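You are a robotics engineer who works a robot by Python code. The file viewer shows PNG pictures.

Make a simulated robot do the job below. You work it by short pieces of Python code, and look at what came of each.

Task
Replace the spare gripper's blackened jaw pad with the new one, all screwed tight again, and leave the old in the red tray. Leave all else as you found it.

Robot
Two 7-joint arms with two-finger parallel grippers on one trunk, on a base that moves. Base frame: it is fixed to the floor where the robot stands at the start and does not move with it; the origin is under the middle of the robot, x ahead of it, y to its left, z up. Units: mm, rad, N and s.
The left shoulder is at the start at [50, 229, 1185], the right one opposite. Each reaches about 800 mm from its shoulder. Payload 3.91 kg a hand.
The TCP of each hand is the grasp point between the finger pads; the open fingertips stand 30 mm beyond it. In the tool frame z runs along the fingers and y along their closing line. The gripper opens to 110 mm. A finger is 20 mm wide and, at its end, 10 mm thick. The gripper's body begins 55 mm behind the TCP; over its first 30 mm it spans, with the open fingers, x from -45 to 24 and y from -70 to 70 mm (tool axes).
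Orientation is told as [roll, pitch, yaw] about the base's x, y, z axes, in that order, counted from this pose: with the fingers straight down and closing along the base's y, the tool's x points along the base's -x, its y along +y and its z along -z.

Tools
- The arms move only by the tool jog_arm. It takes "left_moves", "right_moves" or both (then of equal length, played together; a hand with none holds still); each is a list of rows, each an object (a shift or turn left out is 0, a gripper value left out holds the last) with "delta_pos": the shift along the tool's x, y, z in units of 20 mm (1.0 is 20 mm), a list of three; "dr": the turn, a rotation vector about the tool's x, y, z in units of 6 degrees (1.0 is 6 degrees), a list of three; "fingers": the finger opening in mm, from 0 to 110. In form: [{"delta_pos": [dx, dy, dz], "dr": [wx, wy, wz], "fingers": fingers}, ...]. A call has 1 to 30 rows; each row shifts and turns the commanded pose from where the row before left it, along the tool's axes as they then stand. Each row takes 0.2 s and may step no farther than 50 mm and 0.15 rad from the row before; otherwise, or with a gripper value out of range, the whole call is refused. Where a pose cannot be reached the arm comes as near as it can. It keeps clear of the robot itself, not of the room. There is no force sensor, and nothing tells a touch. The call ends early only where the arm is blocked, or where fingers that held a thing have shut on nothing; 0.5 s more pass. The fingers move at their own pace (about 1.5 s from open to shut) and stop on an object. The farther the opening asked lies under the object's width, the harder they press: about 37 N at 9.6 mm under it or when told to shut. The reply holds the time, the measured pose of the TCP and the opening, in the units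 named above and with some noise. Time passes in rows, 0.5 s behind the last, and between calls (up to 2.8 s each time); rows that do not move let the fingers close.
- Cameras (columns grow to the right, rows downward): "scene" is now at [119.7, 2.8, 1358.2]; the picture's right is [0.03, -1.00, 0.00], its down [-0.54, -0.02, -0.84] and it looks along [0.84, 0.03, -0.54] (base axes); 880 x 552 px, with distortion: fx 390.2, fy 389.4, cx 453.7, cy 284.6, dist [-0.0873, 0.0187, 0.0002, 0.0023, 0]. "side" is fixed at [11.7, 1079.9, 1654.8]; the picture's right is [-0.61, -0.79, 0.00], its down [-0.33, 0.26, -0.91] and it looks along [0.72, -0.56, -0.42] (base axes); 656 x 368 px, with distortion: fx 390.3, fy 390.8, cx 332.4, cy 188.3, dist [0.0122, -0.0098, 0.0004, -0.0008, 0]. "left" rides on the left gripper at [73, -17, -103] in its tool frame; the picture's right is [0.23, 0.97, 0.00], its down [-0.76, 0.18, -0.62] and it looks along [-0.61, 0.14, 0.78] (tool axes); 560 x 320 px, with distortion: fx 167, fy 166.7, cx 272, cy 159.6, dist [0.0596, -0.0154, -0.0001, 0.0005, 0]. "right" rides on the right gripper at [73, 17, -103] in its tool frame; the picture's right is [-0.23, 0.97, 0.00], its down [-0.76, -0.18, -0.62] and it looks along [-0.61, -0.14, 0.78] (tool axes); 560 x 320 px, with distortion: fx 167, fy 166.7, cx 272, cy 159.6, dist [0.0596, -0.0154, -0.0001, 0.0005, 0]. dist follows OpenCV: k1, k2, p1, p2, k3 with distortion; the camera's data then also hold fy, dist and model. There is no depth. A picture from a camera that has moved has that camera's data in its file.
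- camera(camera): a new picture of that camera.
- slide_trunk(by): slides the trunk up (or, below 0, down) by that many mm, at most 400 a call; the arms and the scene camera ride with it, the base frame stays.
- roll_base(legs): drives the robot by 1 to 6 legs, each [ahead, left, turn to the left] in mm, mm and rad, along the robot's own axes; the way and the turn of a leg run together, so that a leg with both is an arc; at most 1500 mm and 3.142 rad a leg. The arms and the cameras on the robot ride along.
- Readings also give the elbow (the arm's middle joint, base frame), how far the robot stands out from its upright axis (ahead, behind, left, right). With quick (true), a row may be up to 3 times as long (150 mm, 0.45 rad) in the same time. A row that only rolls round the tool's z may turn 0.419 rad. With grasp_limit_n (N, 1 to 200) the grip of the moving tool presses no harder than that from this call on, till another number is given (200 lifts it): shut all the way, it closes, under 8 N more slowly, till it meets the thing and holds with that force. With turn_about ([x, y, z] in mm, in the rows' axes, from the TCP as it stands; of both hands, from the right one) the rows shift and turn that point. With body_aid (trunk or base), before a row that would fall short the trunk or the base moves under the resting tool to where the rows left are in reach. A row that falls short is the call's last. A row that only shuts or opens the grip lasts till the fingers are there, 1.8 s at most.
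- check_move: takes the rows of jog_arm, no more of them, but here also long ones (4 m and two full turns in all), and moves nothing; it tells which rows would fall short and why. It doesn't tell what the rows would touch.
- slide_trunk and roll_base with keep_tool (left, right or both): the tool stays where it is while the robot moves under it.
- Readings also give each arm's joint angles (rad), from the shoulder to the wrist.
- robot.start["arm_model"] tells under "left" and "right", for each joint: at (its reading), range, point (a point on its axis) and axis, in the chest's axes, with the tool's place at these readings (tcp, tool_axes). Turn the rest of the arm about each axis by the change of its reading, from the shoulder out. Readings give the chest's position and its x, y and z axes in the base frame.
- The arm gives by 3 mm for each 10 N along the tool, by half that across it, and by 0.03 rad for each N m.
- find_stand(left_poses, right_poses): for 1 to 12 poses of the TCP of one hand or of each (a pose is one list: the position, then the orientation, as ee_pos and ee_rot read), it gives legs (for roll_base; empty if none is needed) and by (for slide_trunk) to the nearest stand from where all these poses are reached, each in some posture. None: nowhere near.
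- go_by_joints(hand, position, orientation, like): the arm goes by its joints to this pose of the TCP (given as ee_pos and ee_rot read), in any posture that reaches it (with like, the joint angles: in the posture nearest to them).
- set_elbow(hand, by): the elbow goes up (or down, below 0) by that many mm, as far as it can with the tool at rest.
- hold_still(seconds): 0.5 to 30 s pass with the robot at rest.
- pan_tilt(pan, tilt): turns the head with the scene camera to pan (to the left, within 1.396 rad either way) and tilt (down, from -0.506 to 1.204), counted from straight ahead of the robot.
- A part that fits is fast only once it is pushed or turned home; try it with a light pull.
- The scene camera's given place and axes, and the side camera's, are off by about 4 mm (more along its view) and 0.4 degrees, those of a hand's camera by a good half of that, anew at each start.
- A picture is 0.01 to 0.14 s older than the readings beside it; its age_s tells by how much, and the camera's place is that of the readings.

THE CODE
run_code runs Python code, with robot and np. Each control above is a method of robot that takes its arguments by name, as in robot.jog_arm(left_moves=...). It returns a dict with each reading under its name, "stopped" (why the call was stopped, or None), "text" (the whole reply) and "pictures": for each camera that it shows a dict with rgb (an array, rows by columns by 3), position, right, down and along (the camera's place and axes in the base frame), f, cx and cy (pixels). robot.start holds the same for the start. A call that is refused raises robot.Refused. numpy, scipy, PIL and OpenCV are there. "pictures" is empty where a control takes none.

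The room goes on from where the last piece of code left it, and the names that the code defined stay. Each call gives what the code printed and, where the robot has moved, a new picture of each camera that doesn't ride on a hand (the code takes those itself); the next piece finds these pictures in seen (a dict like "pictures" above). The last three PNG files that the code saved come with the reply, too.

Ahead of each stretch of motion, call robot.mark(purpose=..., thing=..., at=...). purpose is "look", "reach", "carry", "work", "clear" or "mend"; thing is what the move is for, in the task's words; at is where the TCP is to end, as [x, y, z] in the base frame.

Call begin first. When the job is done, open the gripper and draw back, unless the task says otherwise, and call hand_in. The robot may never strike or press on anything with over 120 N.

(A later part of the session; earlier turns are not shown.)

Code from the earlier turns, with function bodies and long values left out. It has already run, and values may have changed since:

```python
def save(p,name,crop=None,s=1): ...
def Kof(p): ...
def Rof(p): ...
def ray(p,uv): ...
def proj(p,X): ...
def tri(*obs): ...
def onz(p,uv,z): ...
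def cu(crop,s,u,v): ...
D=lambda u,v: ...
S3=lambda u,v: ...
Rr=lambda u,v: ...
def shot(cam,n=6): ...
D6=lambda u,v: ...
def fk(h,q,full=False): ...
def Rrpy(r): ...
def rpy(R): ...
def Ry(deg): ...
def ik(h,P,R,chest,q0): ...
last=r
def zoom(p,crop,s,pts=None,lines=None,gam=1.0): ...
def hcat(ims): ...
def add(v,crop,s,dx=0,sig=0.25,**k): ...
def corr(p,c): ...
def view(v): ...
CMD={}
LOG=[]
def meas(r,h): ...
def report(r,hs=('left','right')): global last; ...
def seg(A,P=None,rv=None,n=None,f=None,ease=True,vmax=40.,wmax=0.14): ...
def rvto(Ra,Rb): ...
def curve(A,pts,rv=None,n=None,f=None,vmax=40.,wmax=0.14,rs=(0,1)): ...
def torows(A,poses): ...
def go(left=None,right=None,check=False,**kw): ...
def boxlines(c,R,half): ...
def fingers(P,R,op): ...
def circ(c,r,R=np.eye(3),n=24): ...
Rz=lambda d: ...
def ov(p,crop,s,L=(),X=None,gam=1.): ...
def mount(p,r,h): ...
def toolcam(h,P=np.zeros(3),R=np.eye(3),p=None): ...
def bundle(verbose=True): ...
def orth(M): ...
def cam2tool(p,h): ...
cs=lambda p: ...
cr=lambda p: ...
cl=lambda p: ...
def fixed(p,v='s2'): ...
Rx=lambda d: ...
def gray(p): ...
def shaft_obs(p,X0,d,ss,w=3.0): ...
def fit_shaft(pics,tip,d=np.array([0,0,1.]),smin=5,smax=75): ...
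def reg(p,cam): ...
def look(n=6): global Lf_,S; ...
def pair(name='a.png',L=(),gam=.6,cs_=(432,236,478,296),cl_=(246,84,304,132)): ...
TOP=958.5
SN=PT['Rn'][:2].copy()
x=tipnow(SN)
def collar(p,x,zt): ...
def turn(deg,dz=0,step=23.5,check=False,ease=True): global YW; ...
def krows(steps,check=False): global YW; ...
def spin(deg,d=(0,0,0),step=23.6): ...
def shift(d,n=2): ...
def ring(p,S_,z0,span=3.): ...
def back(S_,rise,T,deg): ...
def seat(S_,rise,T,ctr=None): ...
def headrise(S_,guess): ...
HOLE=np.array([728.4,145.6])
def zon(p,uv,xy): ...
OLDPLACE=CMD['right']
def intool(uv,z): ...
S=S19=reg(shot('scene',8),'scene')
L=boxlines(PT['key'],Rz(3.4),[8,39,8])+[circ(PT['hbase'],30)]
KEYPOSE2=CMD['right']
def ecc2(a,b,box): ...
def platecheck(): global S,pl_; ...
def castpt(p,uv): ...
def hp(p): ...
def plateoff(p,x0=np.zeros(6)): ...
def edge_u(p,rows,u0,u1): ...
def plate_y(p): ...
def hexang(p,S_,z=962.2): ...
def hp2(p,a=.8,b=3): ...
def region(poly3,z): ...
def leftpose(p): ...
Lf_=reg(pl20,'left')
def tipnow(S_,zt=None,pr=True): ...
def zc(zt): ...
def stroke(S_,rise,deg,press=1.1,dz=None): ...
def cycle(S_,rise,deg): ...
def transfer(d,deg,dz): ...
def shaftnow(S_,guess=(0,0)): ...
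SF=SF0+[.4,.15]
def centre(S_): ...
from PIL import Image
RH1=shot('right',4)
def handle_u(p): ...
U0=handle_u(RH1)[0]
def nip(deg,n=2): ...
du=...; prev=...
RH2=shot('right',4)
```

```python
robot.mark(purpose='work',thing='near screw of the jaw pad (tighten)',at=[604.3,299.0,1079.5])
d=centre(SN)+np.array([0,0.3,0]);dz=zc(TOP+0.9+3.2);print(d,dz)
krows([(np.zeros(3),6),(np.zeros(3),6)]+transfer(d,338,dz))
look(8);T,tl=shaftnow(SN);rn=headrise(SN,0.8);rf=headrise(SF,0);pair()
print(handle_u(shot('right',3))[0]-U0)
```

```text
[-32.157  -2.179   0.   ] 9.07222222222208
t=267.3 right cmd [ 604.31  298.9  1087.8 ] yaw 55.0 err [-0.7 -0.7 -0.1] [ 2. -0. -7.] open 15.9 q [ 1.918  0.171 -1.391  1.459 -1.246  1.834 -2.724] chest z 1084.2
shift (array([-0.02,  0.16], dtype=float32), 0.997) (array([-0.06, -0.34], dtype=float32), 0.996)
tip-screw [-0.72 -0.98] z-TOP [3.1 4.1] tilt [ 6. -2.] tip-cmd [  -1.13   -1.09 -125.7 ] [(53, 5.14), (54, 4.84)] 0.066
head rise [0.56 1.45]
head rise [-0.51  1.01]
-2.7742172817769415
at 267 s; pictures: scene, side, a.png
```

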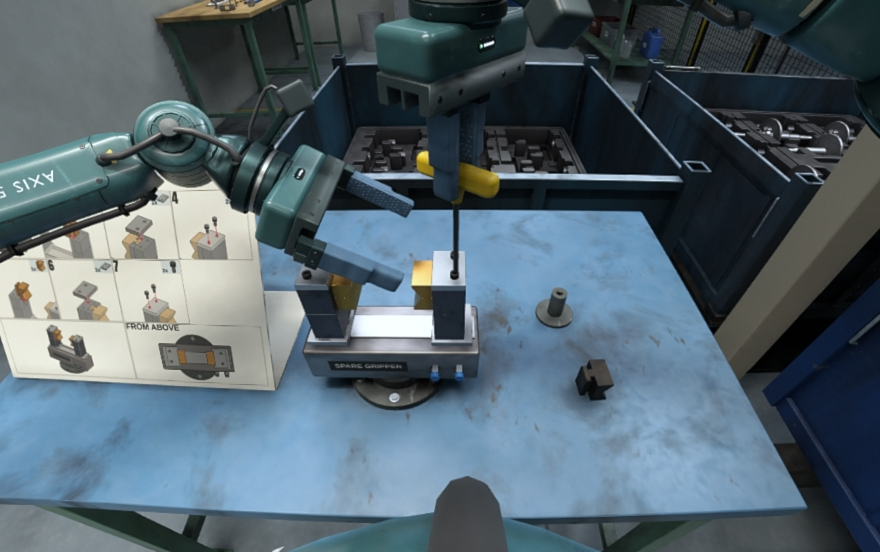

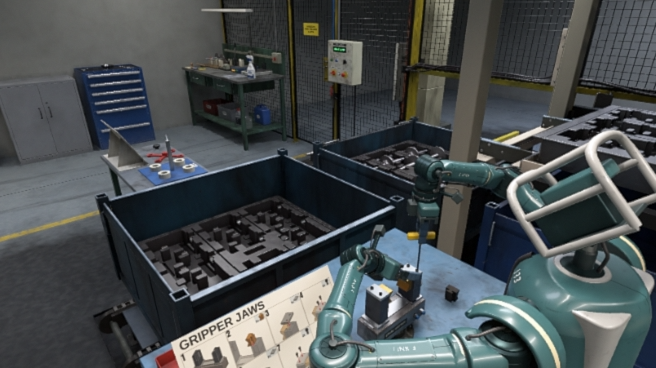

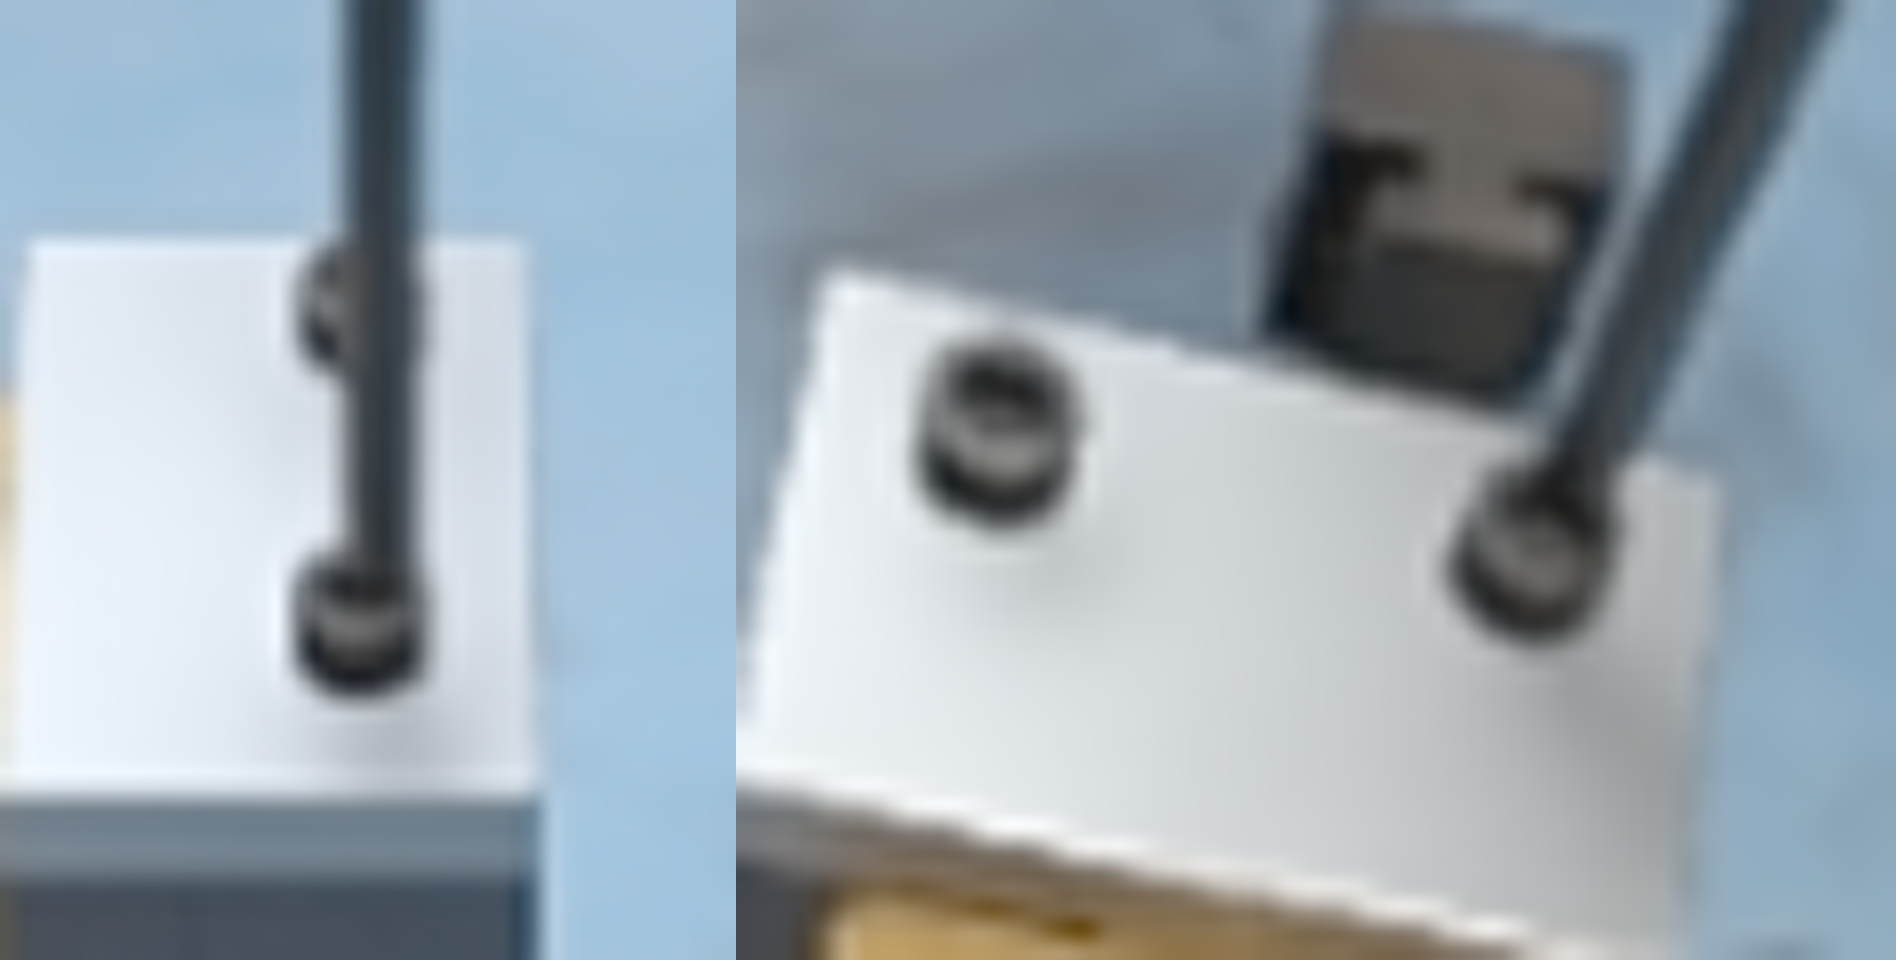

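```python
krows([(np.array([0.3,0.4,-0.6]),-1.5)]*2)
look(8);T,tl=shaftnow(SN)
e=SN-T[:2]
if np.linalg.norm(e)<0.75:
    krows(shift([e[0]*.7,e[1]*.7,0],1)+shift([0,0,zc(TOP+0.9-1.8)],2))
    look(6);T,tl=shaftnow(SN)
pair()
```

```text
t=268.2 right cmd [ 604.89  299.67 1086.6 ] yaw 52.0 err [-0.7 -1.7  1.1] [ 1. -2. -2.] open 15.9 q [ 1.92   0.168 -1.396  1.454 -1.244  1.829 -2.679] chest z 1084.2
shift (array([-0.02,  0.17], dtype=float32), 0.997) (array([ 0.04, -0.34], dtype=float32), 0.996)
tip-screw [0.46 0.08] z-TOP [2.05 3.  ] tilt [ 7. -1.] tip-cmd [  -0.53   -0.81 -125.57] [(53, 5.07), (45, 4.82)] 0.04
t=269.1 right cmd [ 604.57  299.62 1082.8 ] yaw 52.0 err [-0.3 -0.9  0.8] [1. 2. 0.] open 15.9 q [ 1.913  0.168 -1.4    1.461 -1.25   1.824 -2.677] chest z 1084.2
shift (array([-0.04,  0.18], dtype=float32), 0.997) (array([-0.04, -0.32], dtype=float32), 0.995)
tip-screw [-0.    0.15] z-TOP [-1.25 -0.65] tilt [ 9. -1.] tip-cmd [  -0.67   -0.68 -125.25] [(53, 5.06), (52, 4.81)] 0.072
at 269 s; pictures: scene, side, a.png
```

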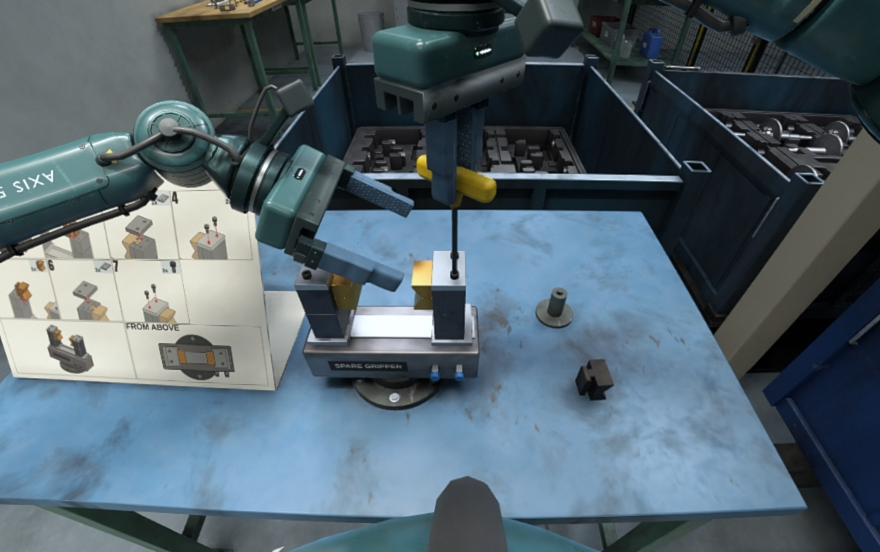

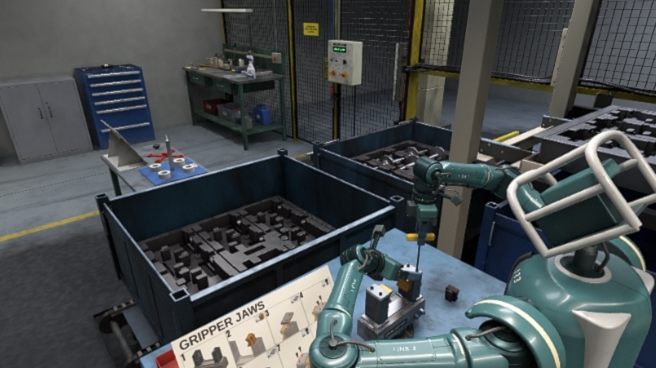

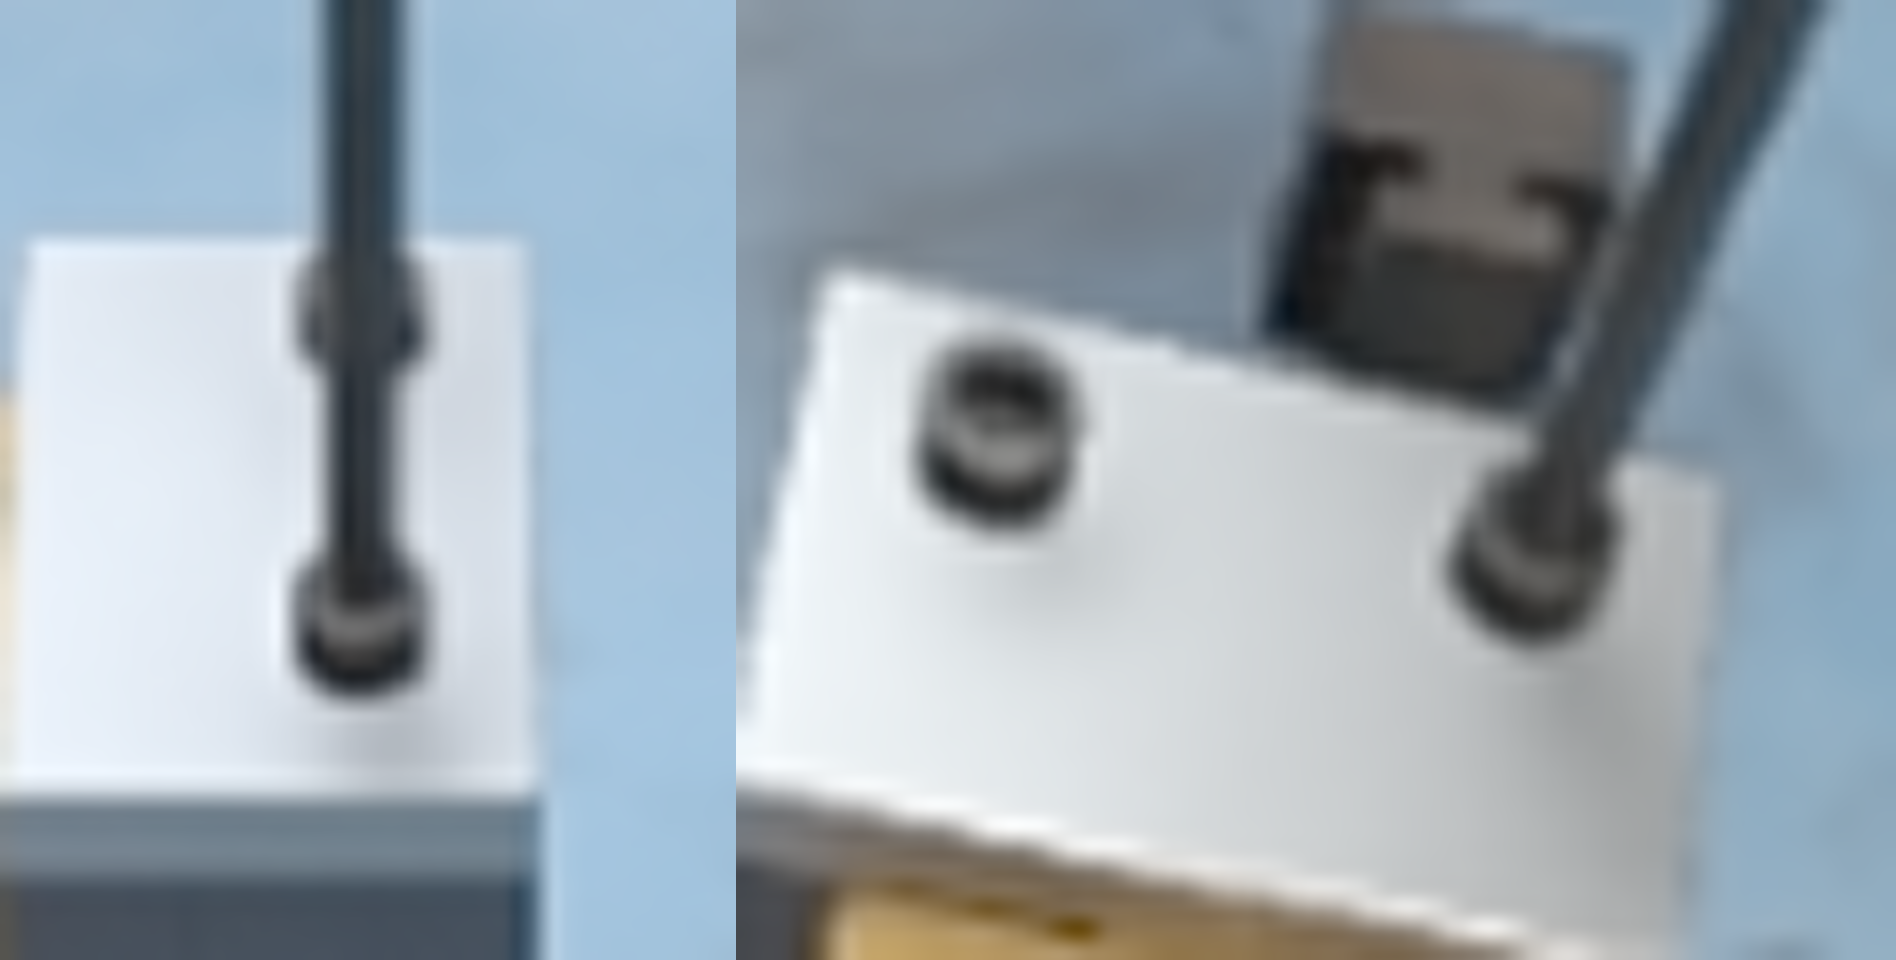

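```python
c=centre(SN)*0.6;print(c)
krows(shift([c[0],c[1],zc(TOP+0.9-3.6-1.0)],2)+spin(-275,[0,0,-0.7]))
look(8);T,tl=shaftnow(SN);rn=headrise(SN,0.2);pair()
print(handle_u(shot('right',3))[0]-U0)
```

```text
[-0.169 -0.626  0.   ]
t=272.6 right cmd [ 604.46  299.75 1079.3 ] yaw 137.0 err [-1.3 -1.9  2.4] [ 4. -2.  1.] open 15.8 q [ 2.409  0.091 -2.059  1.47  -0.682  1.388  1.831] chest z 1084.4
shift (array([0.12, 0.27], dtype=float32), 0.995) (array([-0.09, -0.42], dtype=float32), 0.991)
tip-screw [0.05 0.35] z-TOP [-3.7  -3.05] tilt [4. 0.] tip-cmd [  -0.51   -0.61 -124.18] [(53, 4.72), (43, 5.31)] 0.105
head rise [0.07 0.45]
-2.5904234790820624
at 273 s; pictures: scene, side, a.png
```

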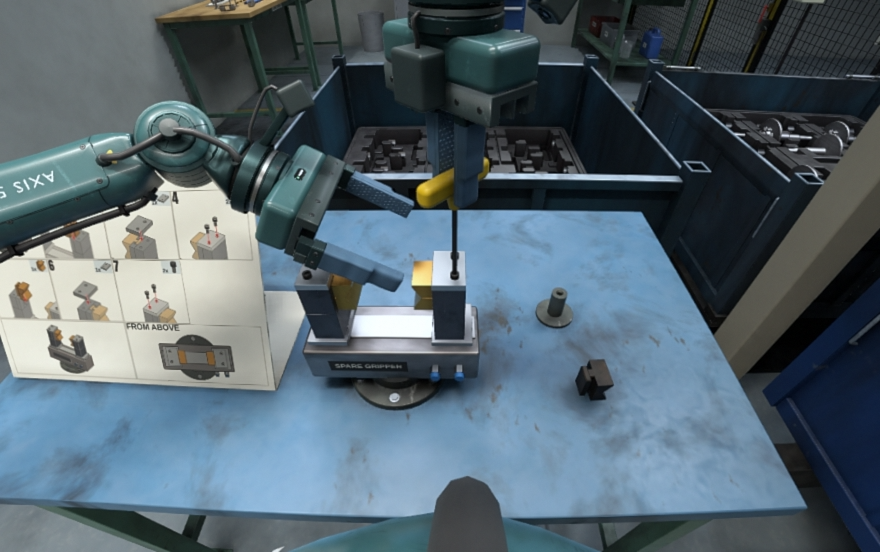

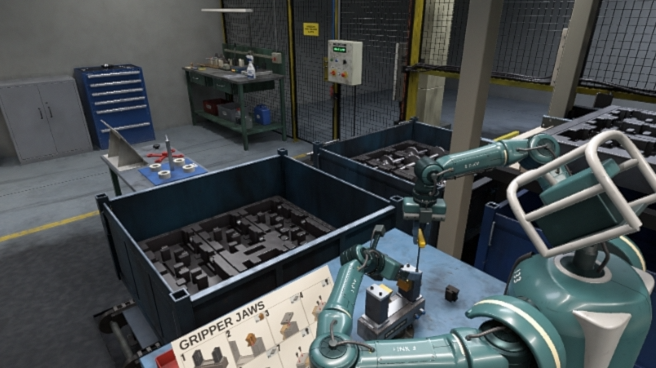

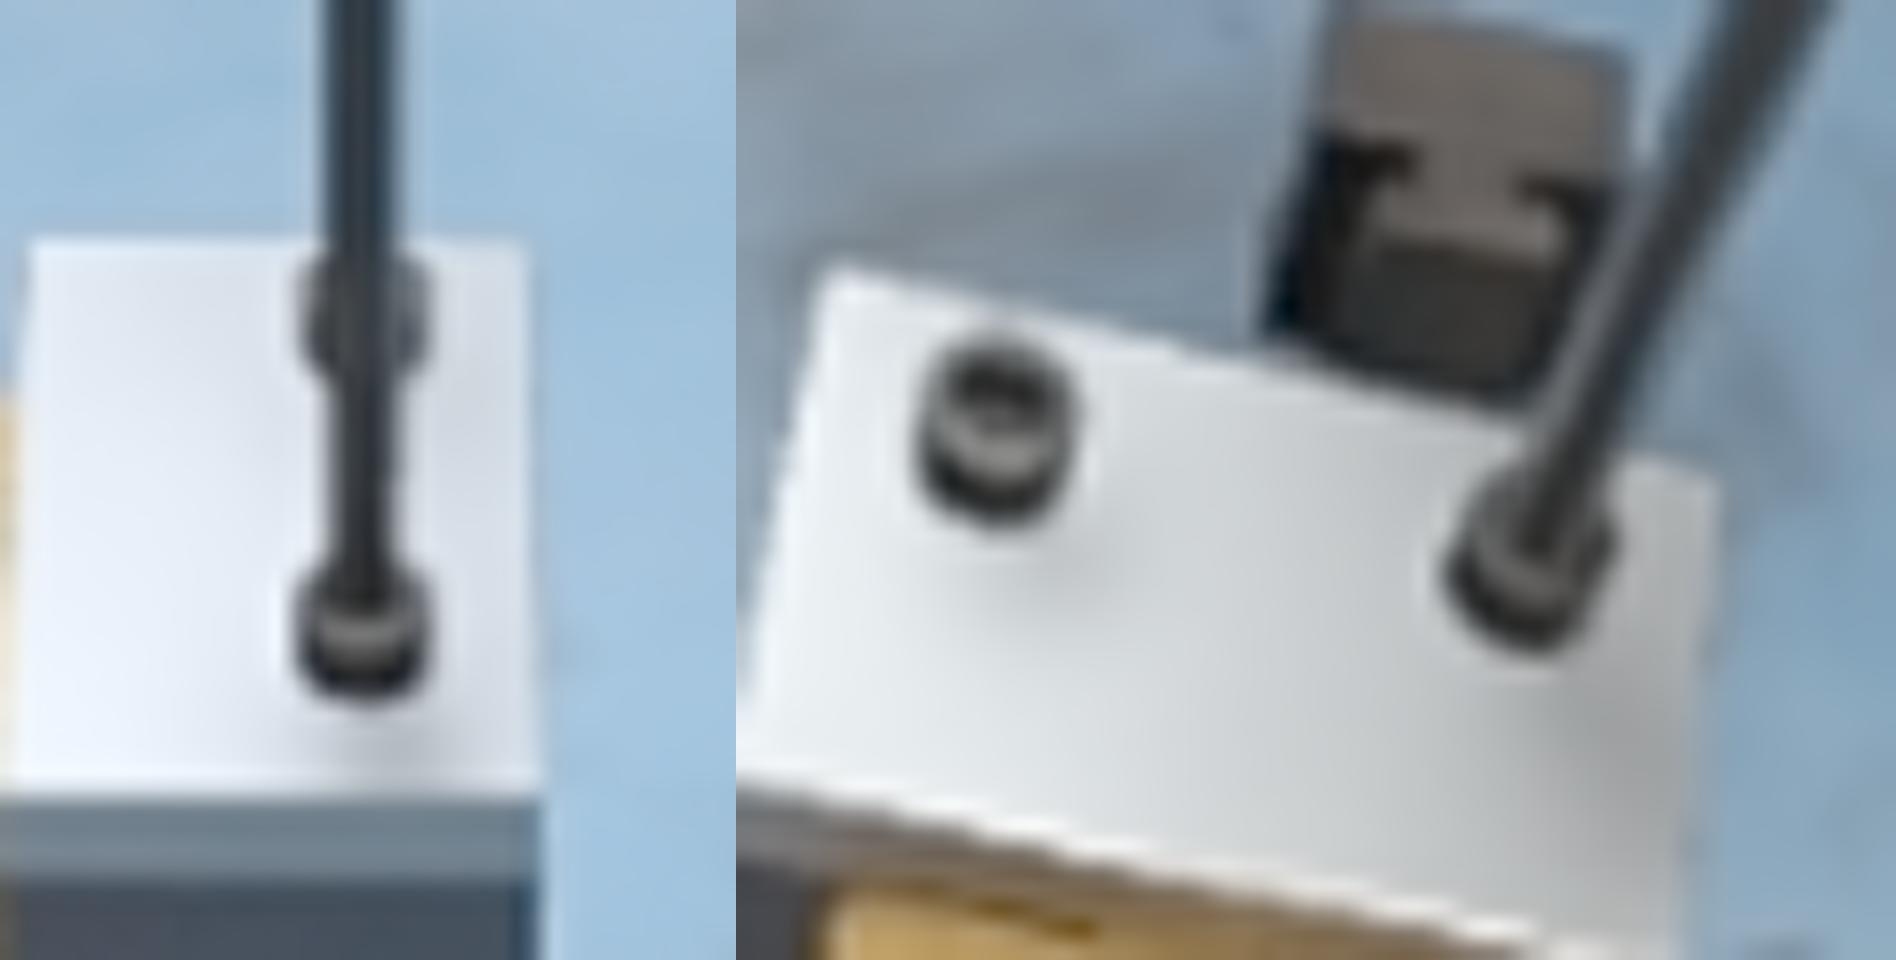

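```python
krows(shift([0,0,zc(TOP+0.2+2.6)],2)+spin(245))
look(8);T,tl=shaftnow(SN)
e=SN-T[:2]
if np.linalg.norm(e)>0.9:
    krows(shift([e[0]*.8,e[1]*.8,0],1));look(8);T,tl=shaftnow(SN);e=SN-T[:2]
if np.linalg.norm(e)<0.9:
    krows(shift([e[0]*.7,e[1]*.7,0],1)+shift([0,0,zc(TOP+0.2-1.8)],2))
    look(6);T,tl=shaftnow(SN)
pair()
```

```text
t=275.7 right cmd [ 604.14  298.85 1086.5 ] yaw 22.0 err [-0.6  0.1 -1. ] [-1. -1. -4.] open 15.8 q [ 1.97   0.175 -1.463  1.459 -1.192  1.782 -2.168] chest z 1084.4
shift (array([-0.15, -0.19], dtype=float32), 0.996) (array([-0.02, -0.34], dtype=float32), 0.993)
tip-screw [-0.71 -0.61] z-TOP [1.25 1.8 ] tilt [ 9. -1.] tip-cmd [  -0.95   -0.68 -126.47] [(53, 4.59), (50, 5.26)] 0.071
t=276.2 right cmd [ 604.7   299.35 1086.5 ] yaw 22.0 err [-2.6 -0.2 -0.5] [-1. -1. -6.] open 15.8 q [ 1.97   0.171 -1.463  1.456 -1.192  1.782 -2.164] chest z 1084.5
shift (array([-0.09, -0.17], dtype=float32), 0.997) (array([ 0.08, -0.29], dtype=float32), 0.994)
tip-screw [-0.68  0.33] z-TOP [1.35 1.85] tilt [7. 1.] tip-cmd [  -1.48   -0.23 -126.4 ] [(55, 4.58), (47, 5.26)] 0.064
t=277.3 right cmd [ 605.18  299.12 1082.1 ] yaw 22.0 err [-1.   0.2 -1. ] [-3. -0. -8.] open 15.8 q [ 1.963  0.173 -1.468  1.463 -1.199  1.775 -2.162] chest z 1084.5
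shift (array([-0.07, -0.16], dtype=float32), 0.997) (array([ 0.08, -0.31], dtype=float32), 0.992)
tip-screw [0.43 0.29] z-TOP [-2.7 -2.4] tilt [1. 1.] tip-cmd [  -0.85   -0.04 -126.15] [(54, 4.56), (41, 5.28)] 0.08
at 277 s; pictures: scene, side, a.png
```

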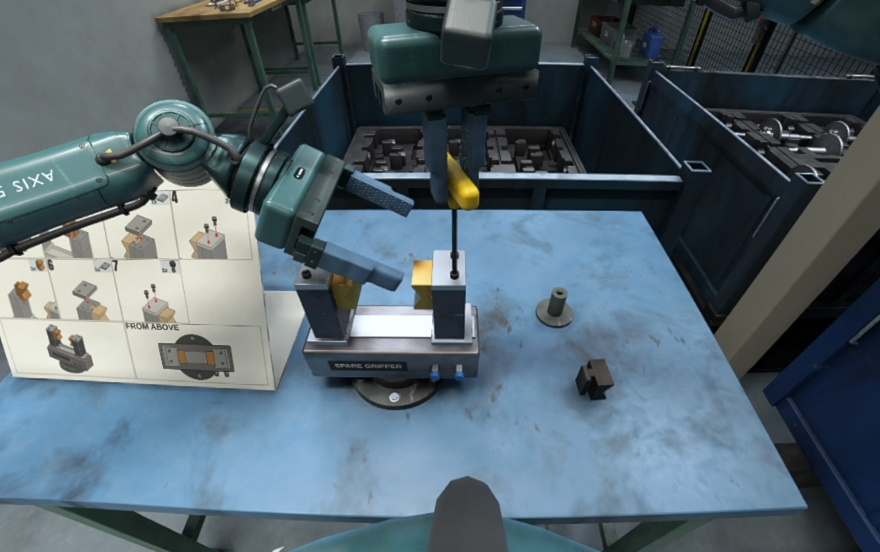

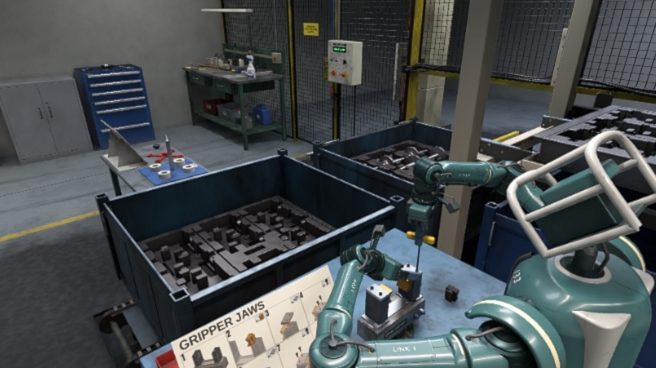

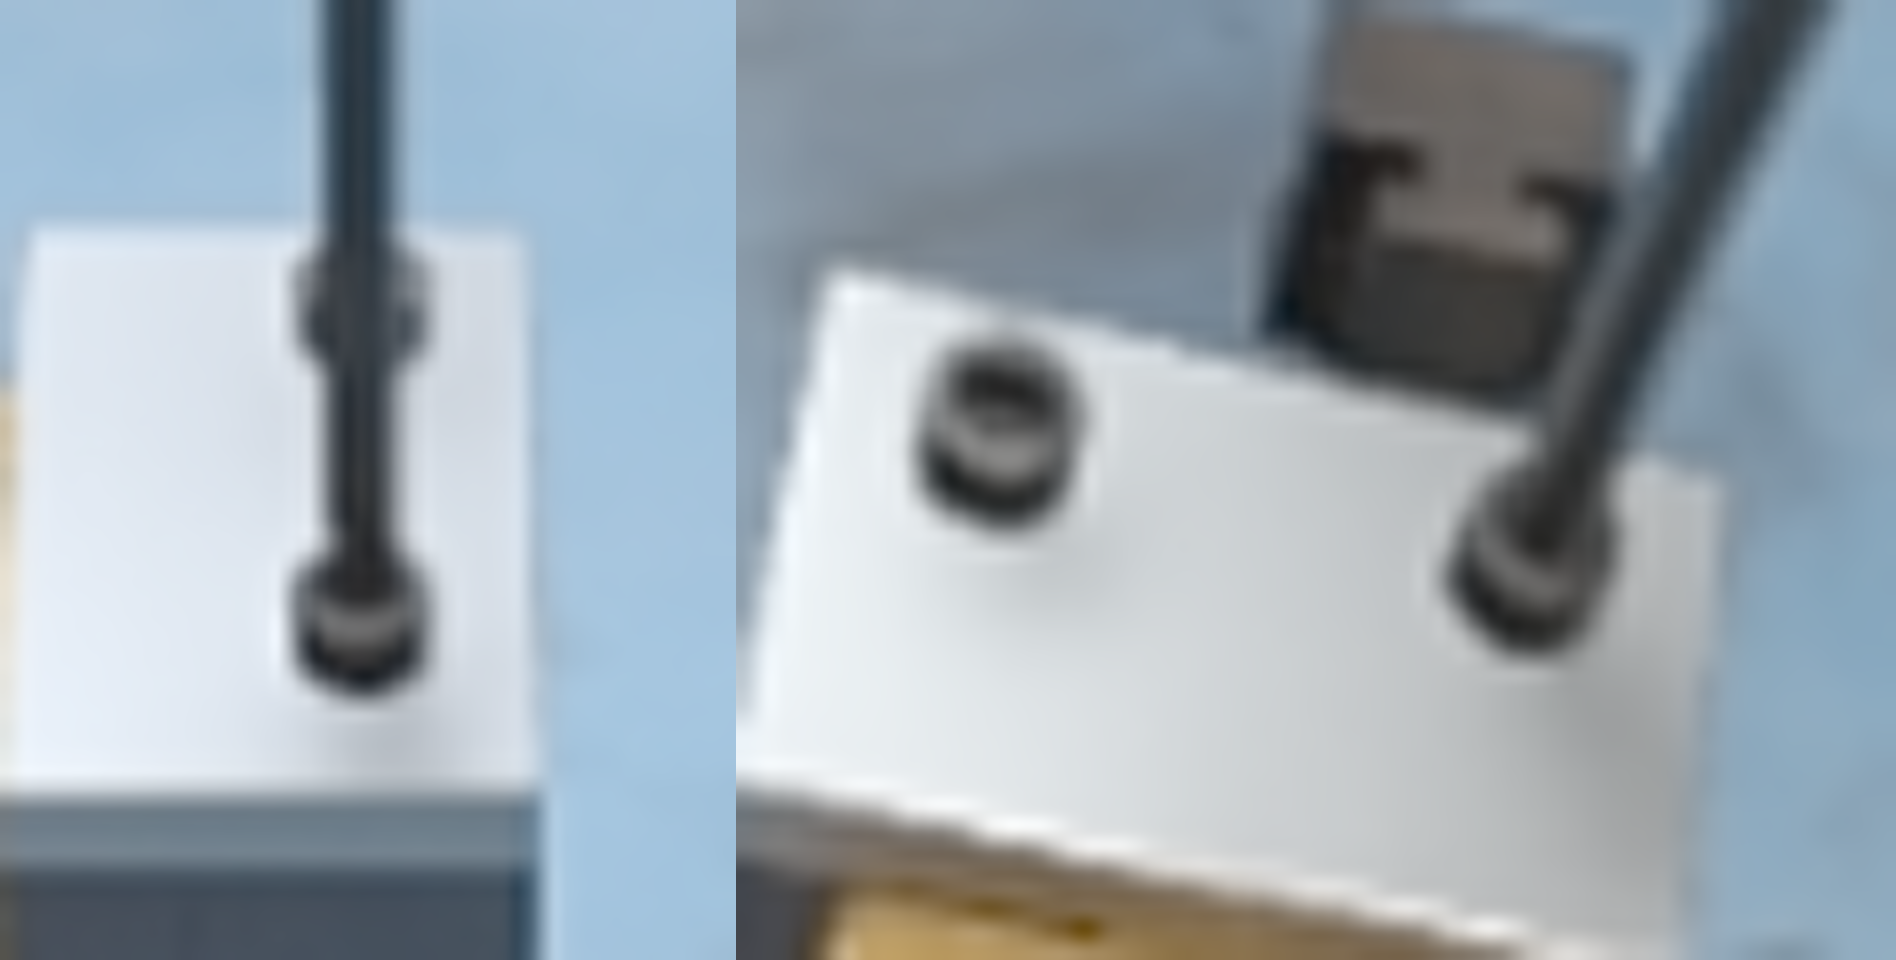

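```python
c=centre(SN)*0.7;print(c)
krows(shift([c[0],c[1],zc(TOP+0.2-3.6-1.0)],2)+spin(-88,[0,0,-0.25]))
lag=LOG[-1][4][2];print(lag,handle_u(shot('right',3))[0]-U0)
for k in range(5):
    if lag>=37: break
    deg=float(np.clip((39-lag)/0.4*0.8,6,70))
    lag,op,du=nip(-deg,int(np.ceil(deg/14)))
    if op>18: break
look(12);T,tl=shaftnow(SN);rn=headrise(SN,0.);print(plate_y(S));pair()
```

```text
[-0.807 -0.476  0.   ]
t=279.0 right cmd [ 603.7   299.05 1079.05] yaw -66.0 err [0.3 0.1 2.5] [ 2. -1. 35.] open 19.2 q [ 2.101  0.18  -1.649  1.471 -1.054  1.639 -0.728] chest z 1085.0
34.916291766787445 -8.337214733631242
t=279.6 right cmd [ 603.68  299.12 1079.03] yaw -74.2 err [0.3 0.1 2.5] [ 4. -1. 38.] open 19.8 q [ 2.114  0.18  -1.665  1.473 -1.042  1.628 -0.595] chest z 1085.0
   YW -74.2 lag 38.5 open 19.8 handle -9.39 292
shift (array([0.2 , 0.12], dtype=float32), 0.999) (array([ 0.12, -0.54], dtype=float32), 0.991)
tip-screw [-0.1   0.28] z-TOP [-22.92  -2.97] tilt [ 5. -4.] tip-cmd [   0.12   -0.05 -133.47] [(53, 5.2), (58, 4.85)] 0.087
head rise [0.12 0.28]
0.13971044141857647
at 280 s; pictures: scene, side, a.png
```

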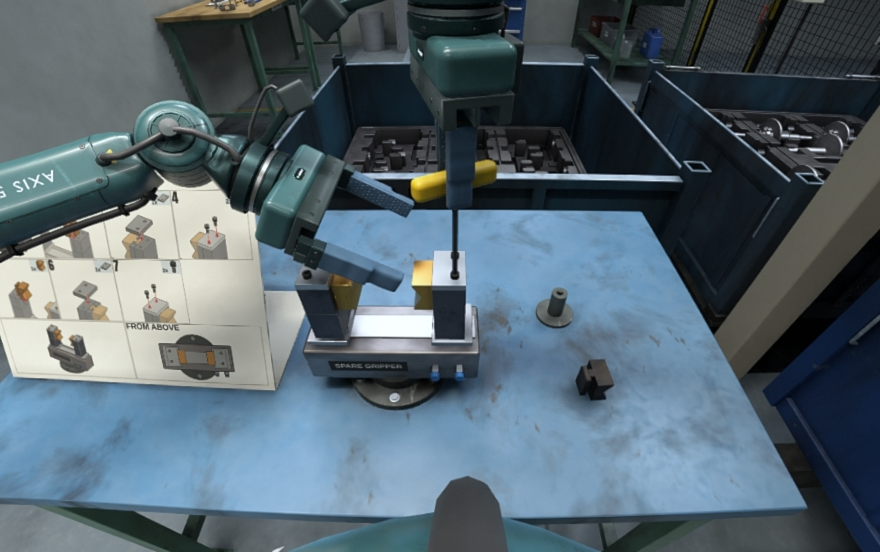

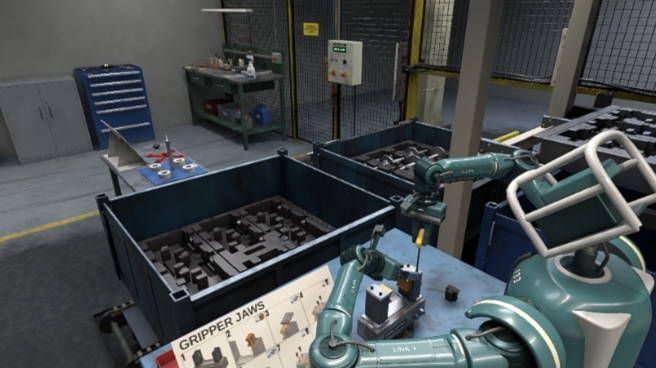

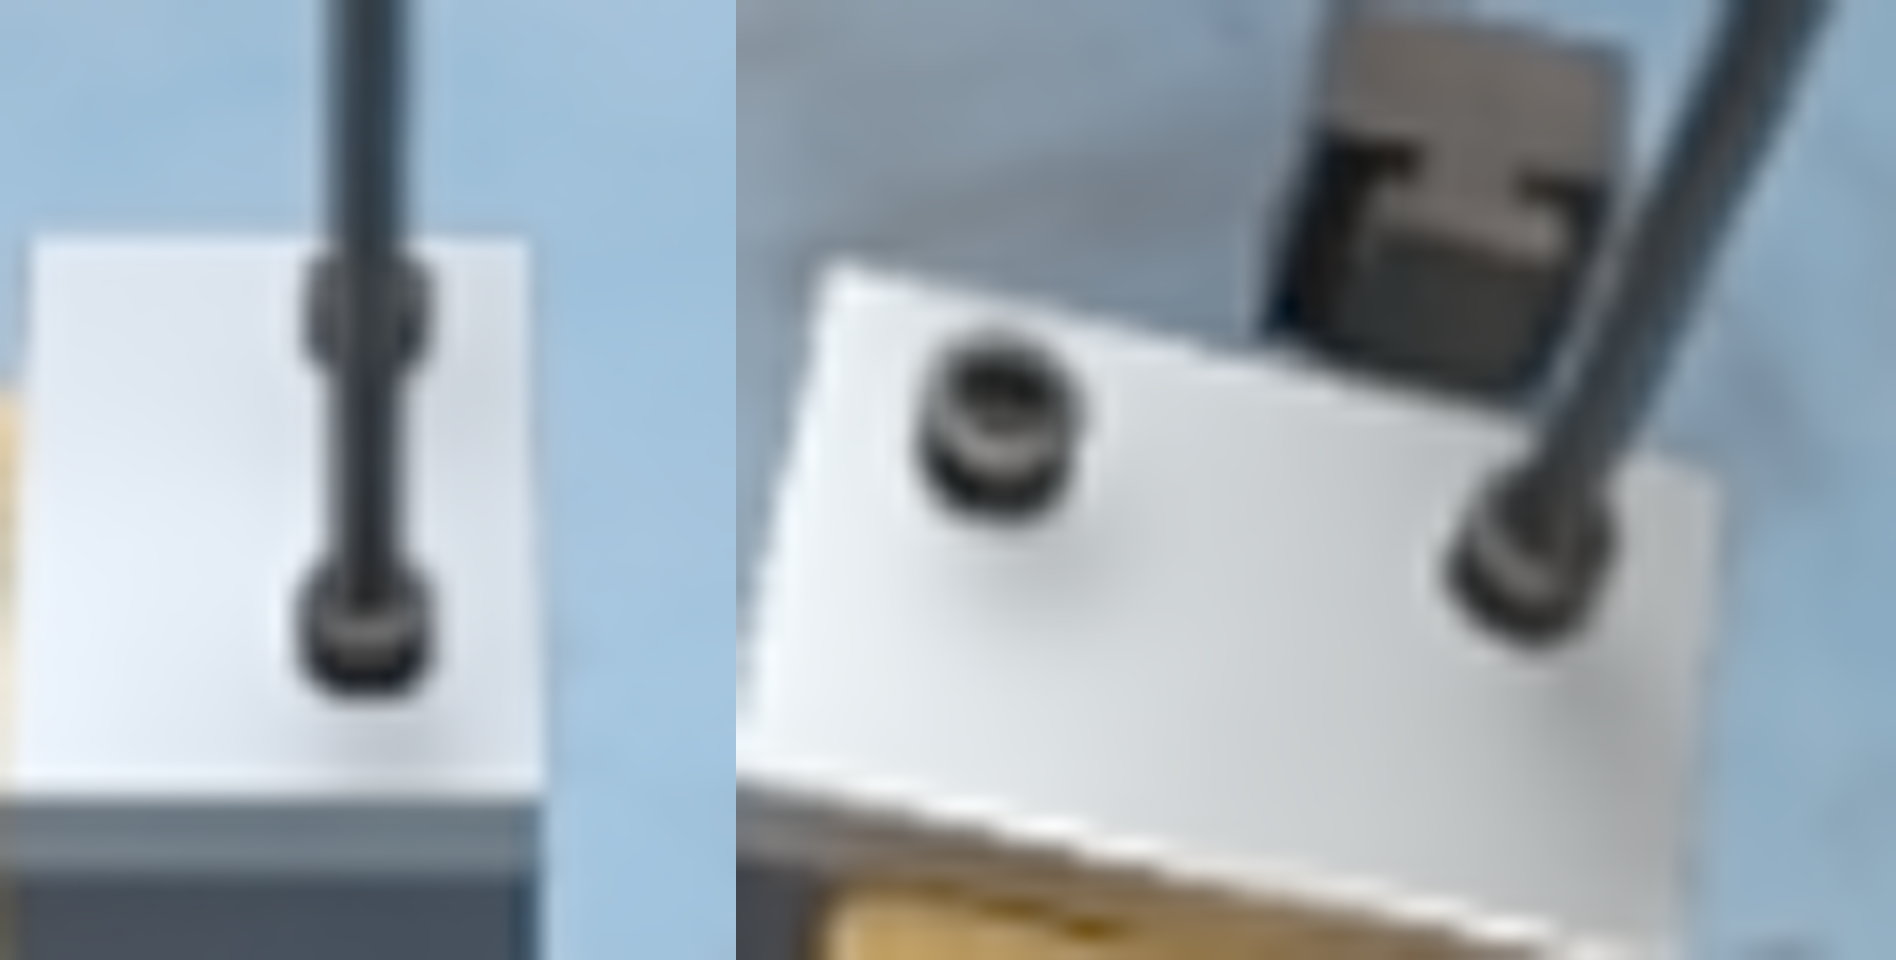

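```python
print(HOLE,KEYPOSE2,OLDPLACE,CMD['left'])
Image.fromarray(np.clip(Lf_['rgb'],0,255).astype(np.uint8)).resize((1680,960),Image.BICUBIC).save('b.png')
print(robot.start['text'][:1200])
```

```text
[728.4 145.6] (array([728.3, 146. , 891.5]), array([[-0.065,  0.998,  0.   ],
       [ 0.998,  0.065,  0.   ],
       [ 0.   ,  0.   , -1.   ]])) (array([595. , 105. , 807.3]), array([[ 0.122, -0.993,  0.   ],
       [-0.993, -0.122,  0.   ],
       [ 0.   ,  0.   , -1.   ]])) (array([ 618.,  378., 1000.]), array([[ 0.03 , -0.998,  0.052],
       [-0.499, -0.06 , -0.864],
       [ 0.866, -0.   , -0.5  ]]))
time_s: 0.0
left_ee_pos: [315.8, 332.8, 1090.9]
left_ee_rot: [0.0, 0.001, 0.0]
left_opening: 110.0
left_joint angles: [-0.094, 1.908, 0.302, 2.243, -1.185, 1.513, -2.412]
left_elbow: [80.0, 519.3, 1288.4]
right_ee_pos: [416.0, -30.8, 1143.5]
right_ee_rot: [0.002, 0.0, 0.0]
right_opening: 110.1
right_joint angles: [1.806, 0.333, -1.386, 1.66, -1.319, 1.805, -1.763]
right_elbow: [339.0, -312.9, 1257.5]
trunk travel left (down, up): [-405.0, 98.0]
robot x, y, heading: [-2.4, -1.0, -0.003]
stands out: [460.0, 295.0, 592.0, 372.0]
chest position: [-0.2, 0.1, 1185.5]
chest axes: [[1.0, 0.0, 0.0], [0.0, 1.0, 0.0], [0.0, 0.0, 1.0]]
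head pan, tilt: [0.031, 0.565]
at 280 s; pictures: b.png
```

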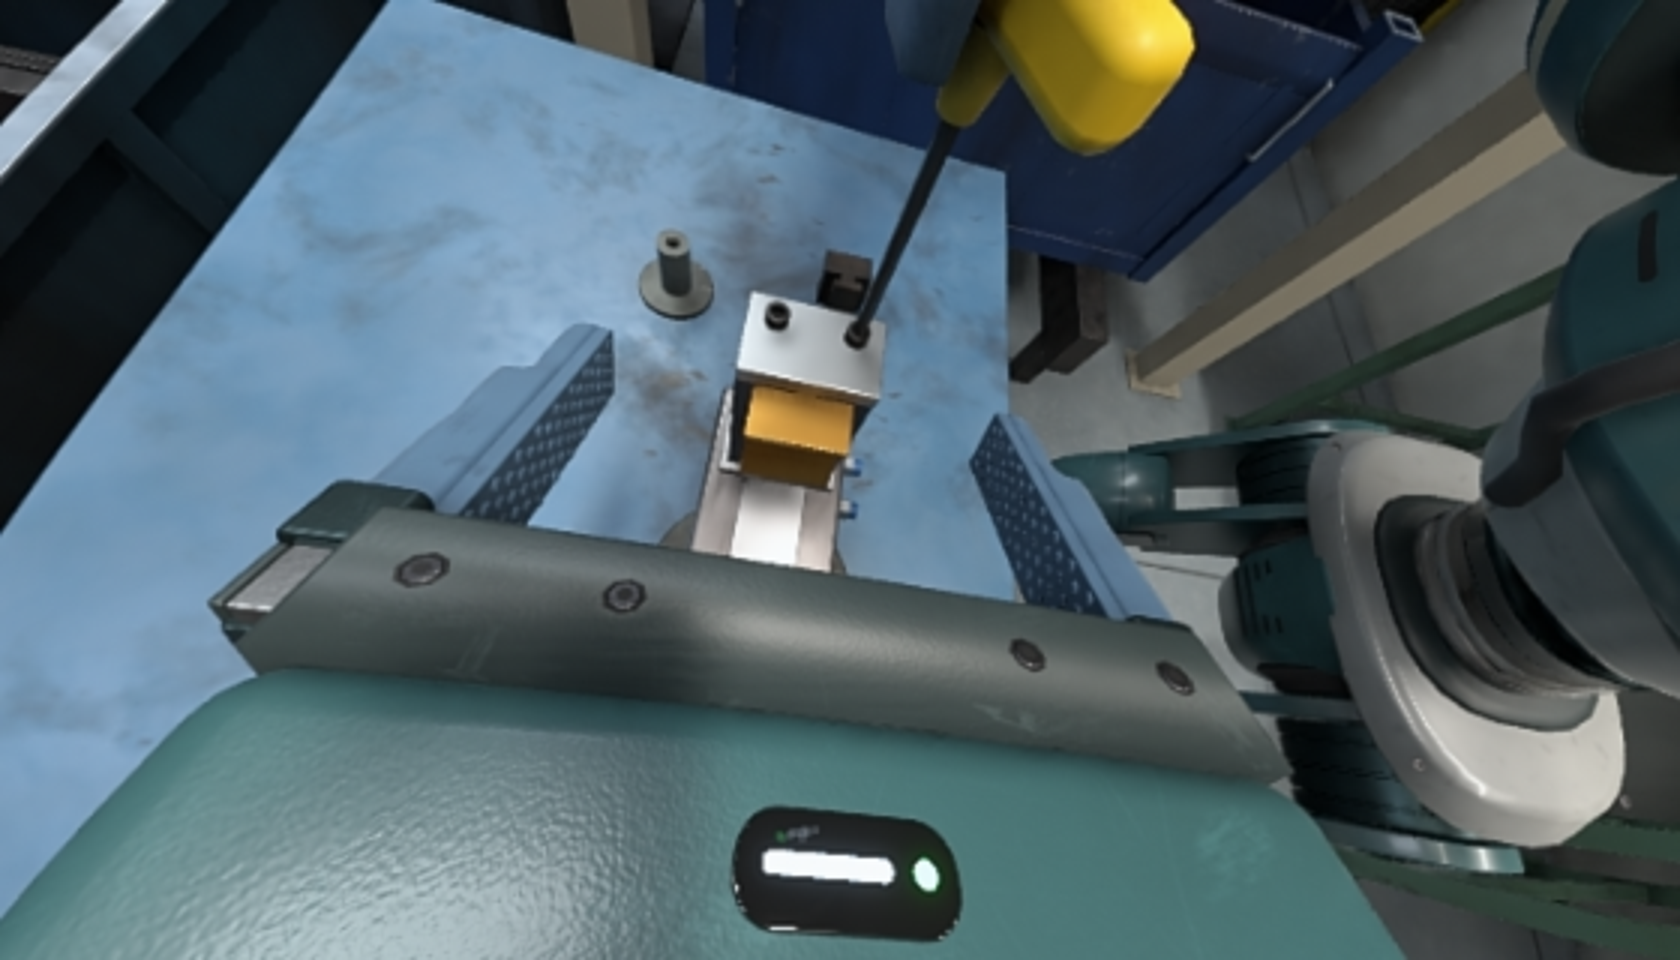

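```python
A=CMD['right']
p1=seg(A,rv=[0,0,np.radians(13)],n=2)
p2=seg(p1[-1],P=p1[-1][0]+[0,0,14],n=2)
p3=curve(p2[-1],[(608,280,1115),(728,146,1110),(728.3,146,940.5)],rv=rvto(p2[-1][1],Ry(-90)),vmax=35)
for q in p3: print((q[0]-[0,0,125.7]).round(0),end=' ')
go(right=p1+p2+p3,check=True)
robot.mark(purpose='carry',thing='hex key (back into its holder)',at=[728.3,146,891.5])
go(right=p1+p2+p3);YW=-90
look(10)
print('handle',handle_u(shot('right',3))[0]-U0)
H=np.r_[HOLE,809.5]
x,a,b=fit_shaft([S,Lf_],np.r_[HOLE,815],smin=8);print('tip',x.round(3),a,b)
L=[circ(H,3.5),circ(H,10)]
hcat([ov(S,(535,255,585,315),16,L,gam=.7),ov(Lf_,(205,50,245,98),20,L,gam=.7)]).save('a.png')
pair('b.png');headrise(SN,0);headrise(SF,0);print(plate_y(S))
```

```text
[611. 286. 974.] [630. 260. 976.] [651. 235. 971.] [671. 212. 961.] [689. 190. 944.] [705. 172. 922.] [717. 159. 894.] [724. 150. 864.] [728. 146. 831.] [728. 146. 815.] 14 every row is in reach
STOPPED stopped in row 9 (right hand): the held thing left the tool; the commanded pose is now the measured one time_s: 281.7
left_ee_pos: [618.2, 375.9, 1000.1]
left_ee_rot: [-0.001, 1.048, 1.631]
left_opening: 109.7
left_joint angles: [1.525, 1.035, -1.484, 1.955, -0.838, 0.812, -0.887]
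left_elbow: [407.2, 765.0, 1076.4]
right_ee_pos: [683.4, 194.6, 1074.3]
right_ee_rot: [-0.001, 0.005, -1.301]
right_opening: 0.1
right_joint angles: [2.053, 0.372, -1.724, 1.351, -1.134, 1.695, -0.862]
right_elbow: [505.2,
t=281.7 right cmd [728.3 146.  940.5] yaw -90.0 err [-44.9  48.6 133.8] [  5.   2. 270.] open 0.1 q [ 2.053  0.372 -1.724  1.351 -1.134  1.695 -0.862] chest z 1085.2
shift (array([-0.33,  0.34], dtype=float32), 0.992) (array([-0.22, -0.05], dtype=float32), 0.981)
code84:4: RuntimeWarning: invalid value encountered in scalar divide
  return (m.sum(0)@np.arange(235,305))/m.sum(), m.sum()
handle nan
Traceback (most recent call last):
  File "code94", line 12, in <module>
    x,a,b=fit_shaft([S,Lf_],np.r_[HOLE,815],smin=8);print('tip',x.round(3),a,b)
          ~~~~~~~~~^^^^^^^^^^^^^^^^^^^^^^^^^^^^^^^^
  File "code20", line 35, in fit_shaft
    s=least_squares(f,x,loss='cauchy',f_scale=.1);x=s.x
  File "code20", line 34, in f
    n=np.cross(dd,np.r_[x[2:],1]);n/=np.linalg.norm(n,axis=1)[:,None];return ((np.r_[x[:2],z]-oo)*n).sum(1)
ValueError: incompatible dimensions for cross product
(dimension must be 2 or 3)
at 282 s; pictures: scene, side
```

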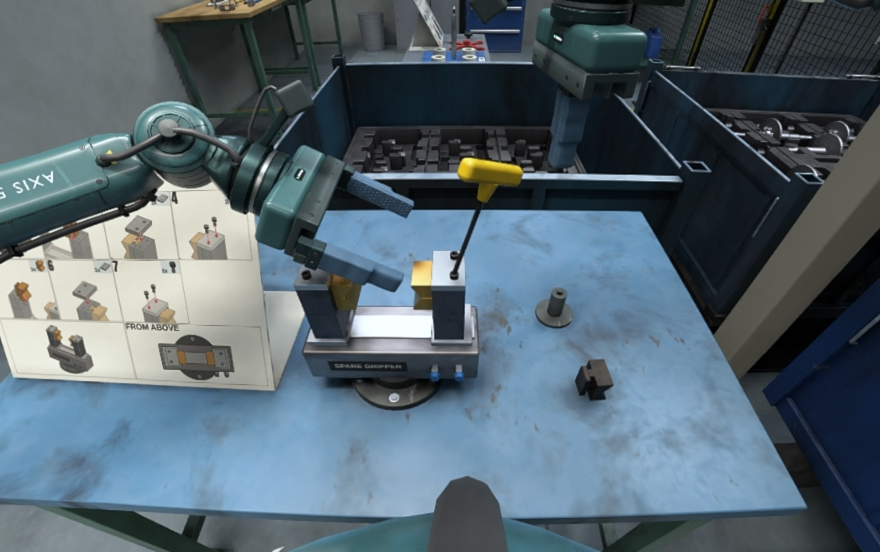

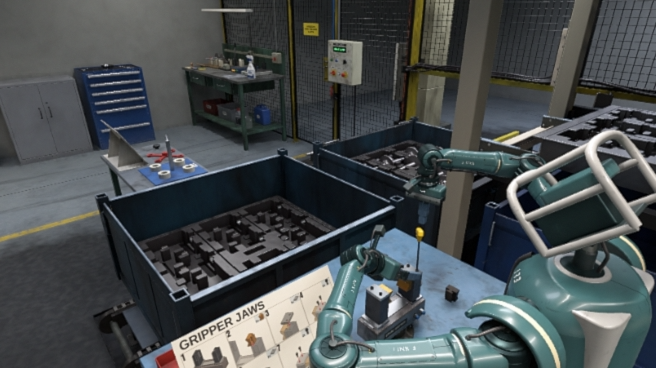

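```python
CMD['right']=meas(last,'right')
S_a,L_a=S,Lf_
look(10);PR=cr(shot('right',8));PD=shot('side',8)
print(last['text'])
r=robot.camera(camera='scene');print(r['text'][:300])
hcat([ov(S_a,(420,140,540,300),6,gam=.8),ov(S,(420,140,540,300),6,gam=.8)]).save('a.png')
Image.fromarray(np.vstack([Lf_['rgb'],PR['rgb']])).resize((1400,1600),Image.BICUBIC).save('b.png')
pair('c.png')
```

```text
shift (array([-0.33,  0.34], dtype=float32), 0.992) (array([-0.22, -0.05], dtype=float32), 0.981)
time_s: 281.7
left_ee_pos: [618.2, 375.9, 1000.1]
left_ee_rot: [-0.001, 1.048, 1.631]
left_opening: 109.7
left_joint angles: [1.525, 1.035, -1.484, 1.955, -0.838, 0.812, -0.887]
left_elbow: [407.2, 765.0, 1076.4]
right_ee_pos: [683.4, 194.6, 1074.3]
right_ee_rot: [-0.001, 0.005, -1.301]
right_opening: 0.1
right_joint angles: [2.053, 0.372, -1.724, 1.351, -1.134, 1.695, -0.862]
right_elbow: [505.2, -41.4, 1221.8]
right joints allow a turn about the tool's z of: [4.189, -2.094]
trunk travel left (down, up): [-305.0, 198.0]
robot x, y, heading: [182.7, 280.6, 0.01]
stands out: [556.0, 295.0, 549.0, 390.0]
chest position: [186.4, 279.0, 1085.2]
chest axes: [[1.0, 0.0079, 0.0001], [-0.0079, 1.0, -0.0001], [-0.0001, 0.0001, 1.0]]
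head pan, tilt: [0.051, 0.778]
stopped in row 9 (right hand): the held thing left the tool; the commanded pose is now the measured one
taken
at 282 s; pictures: a.png, b.png, c.png
```

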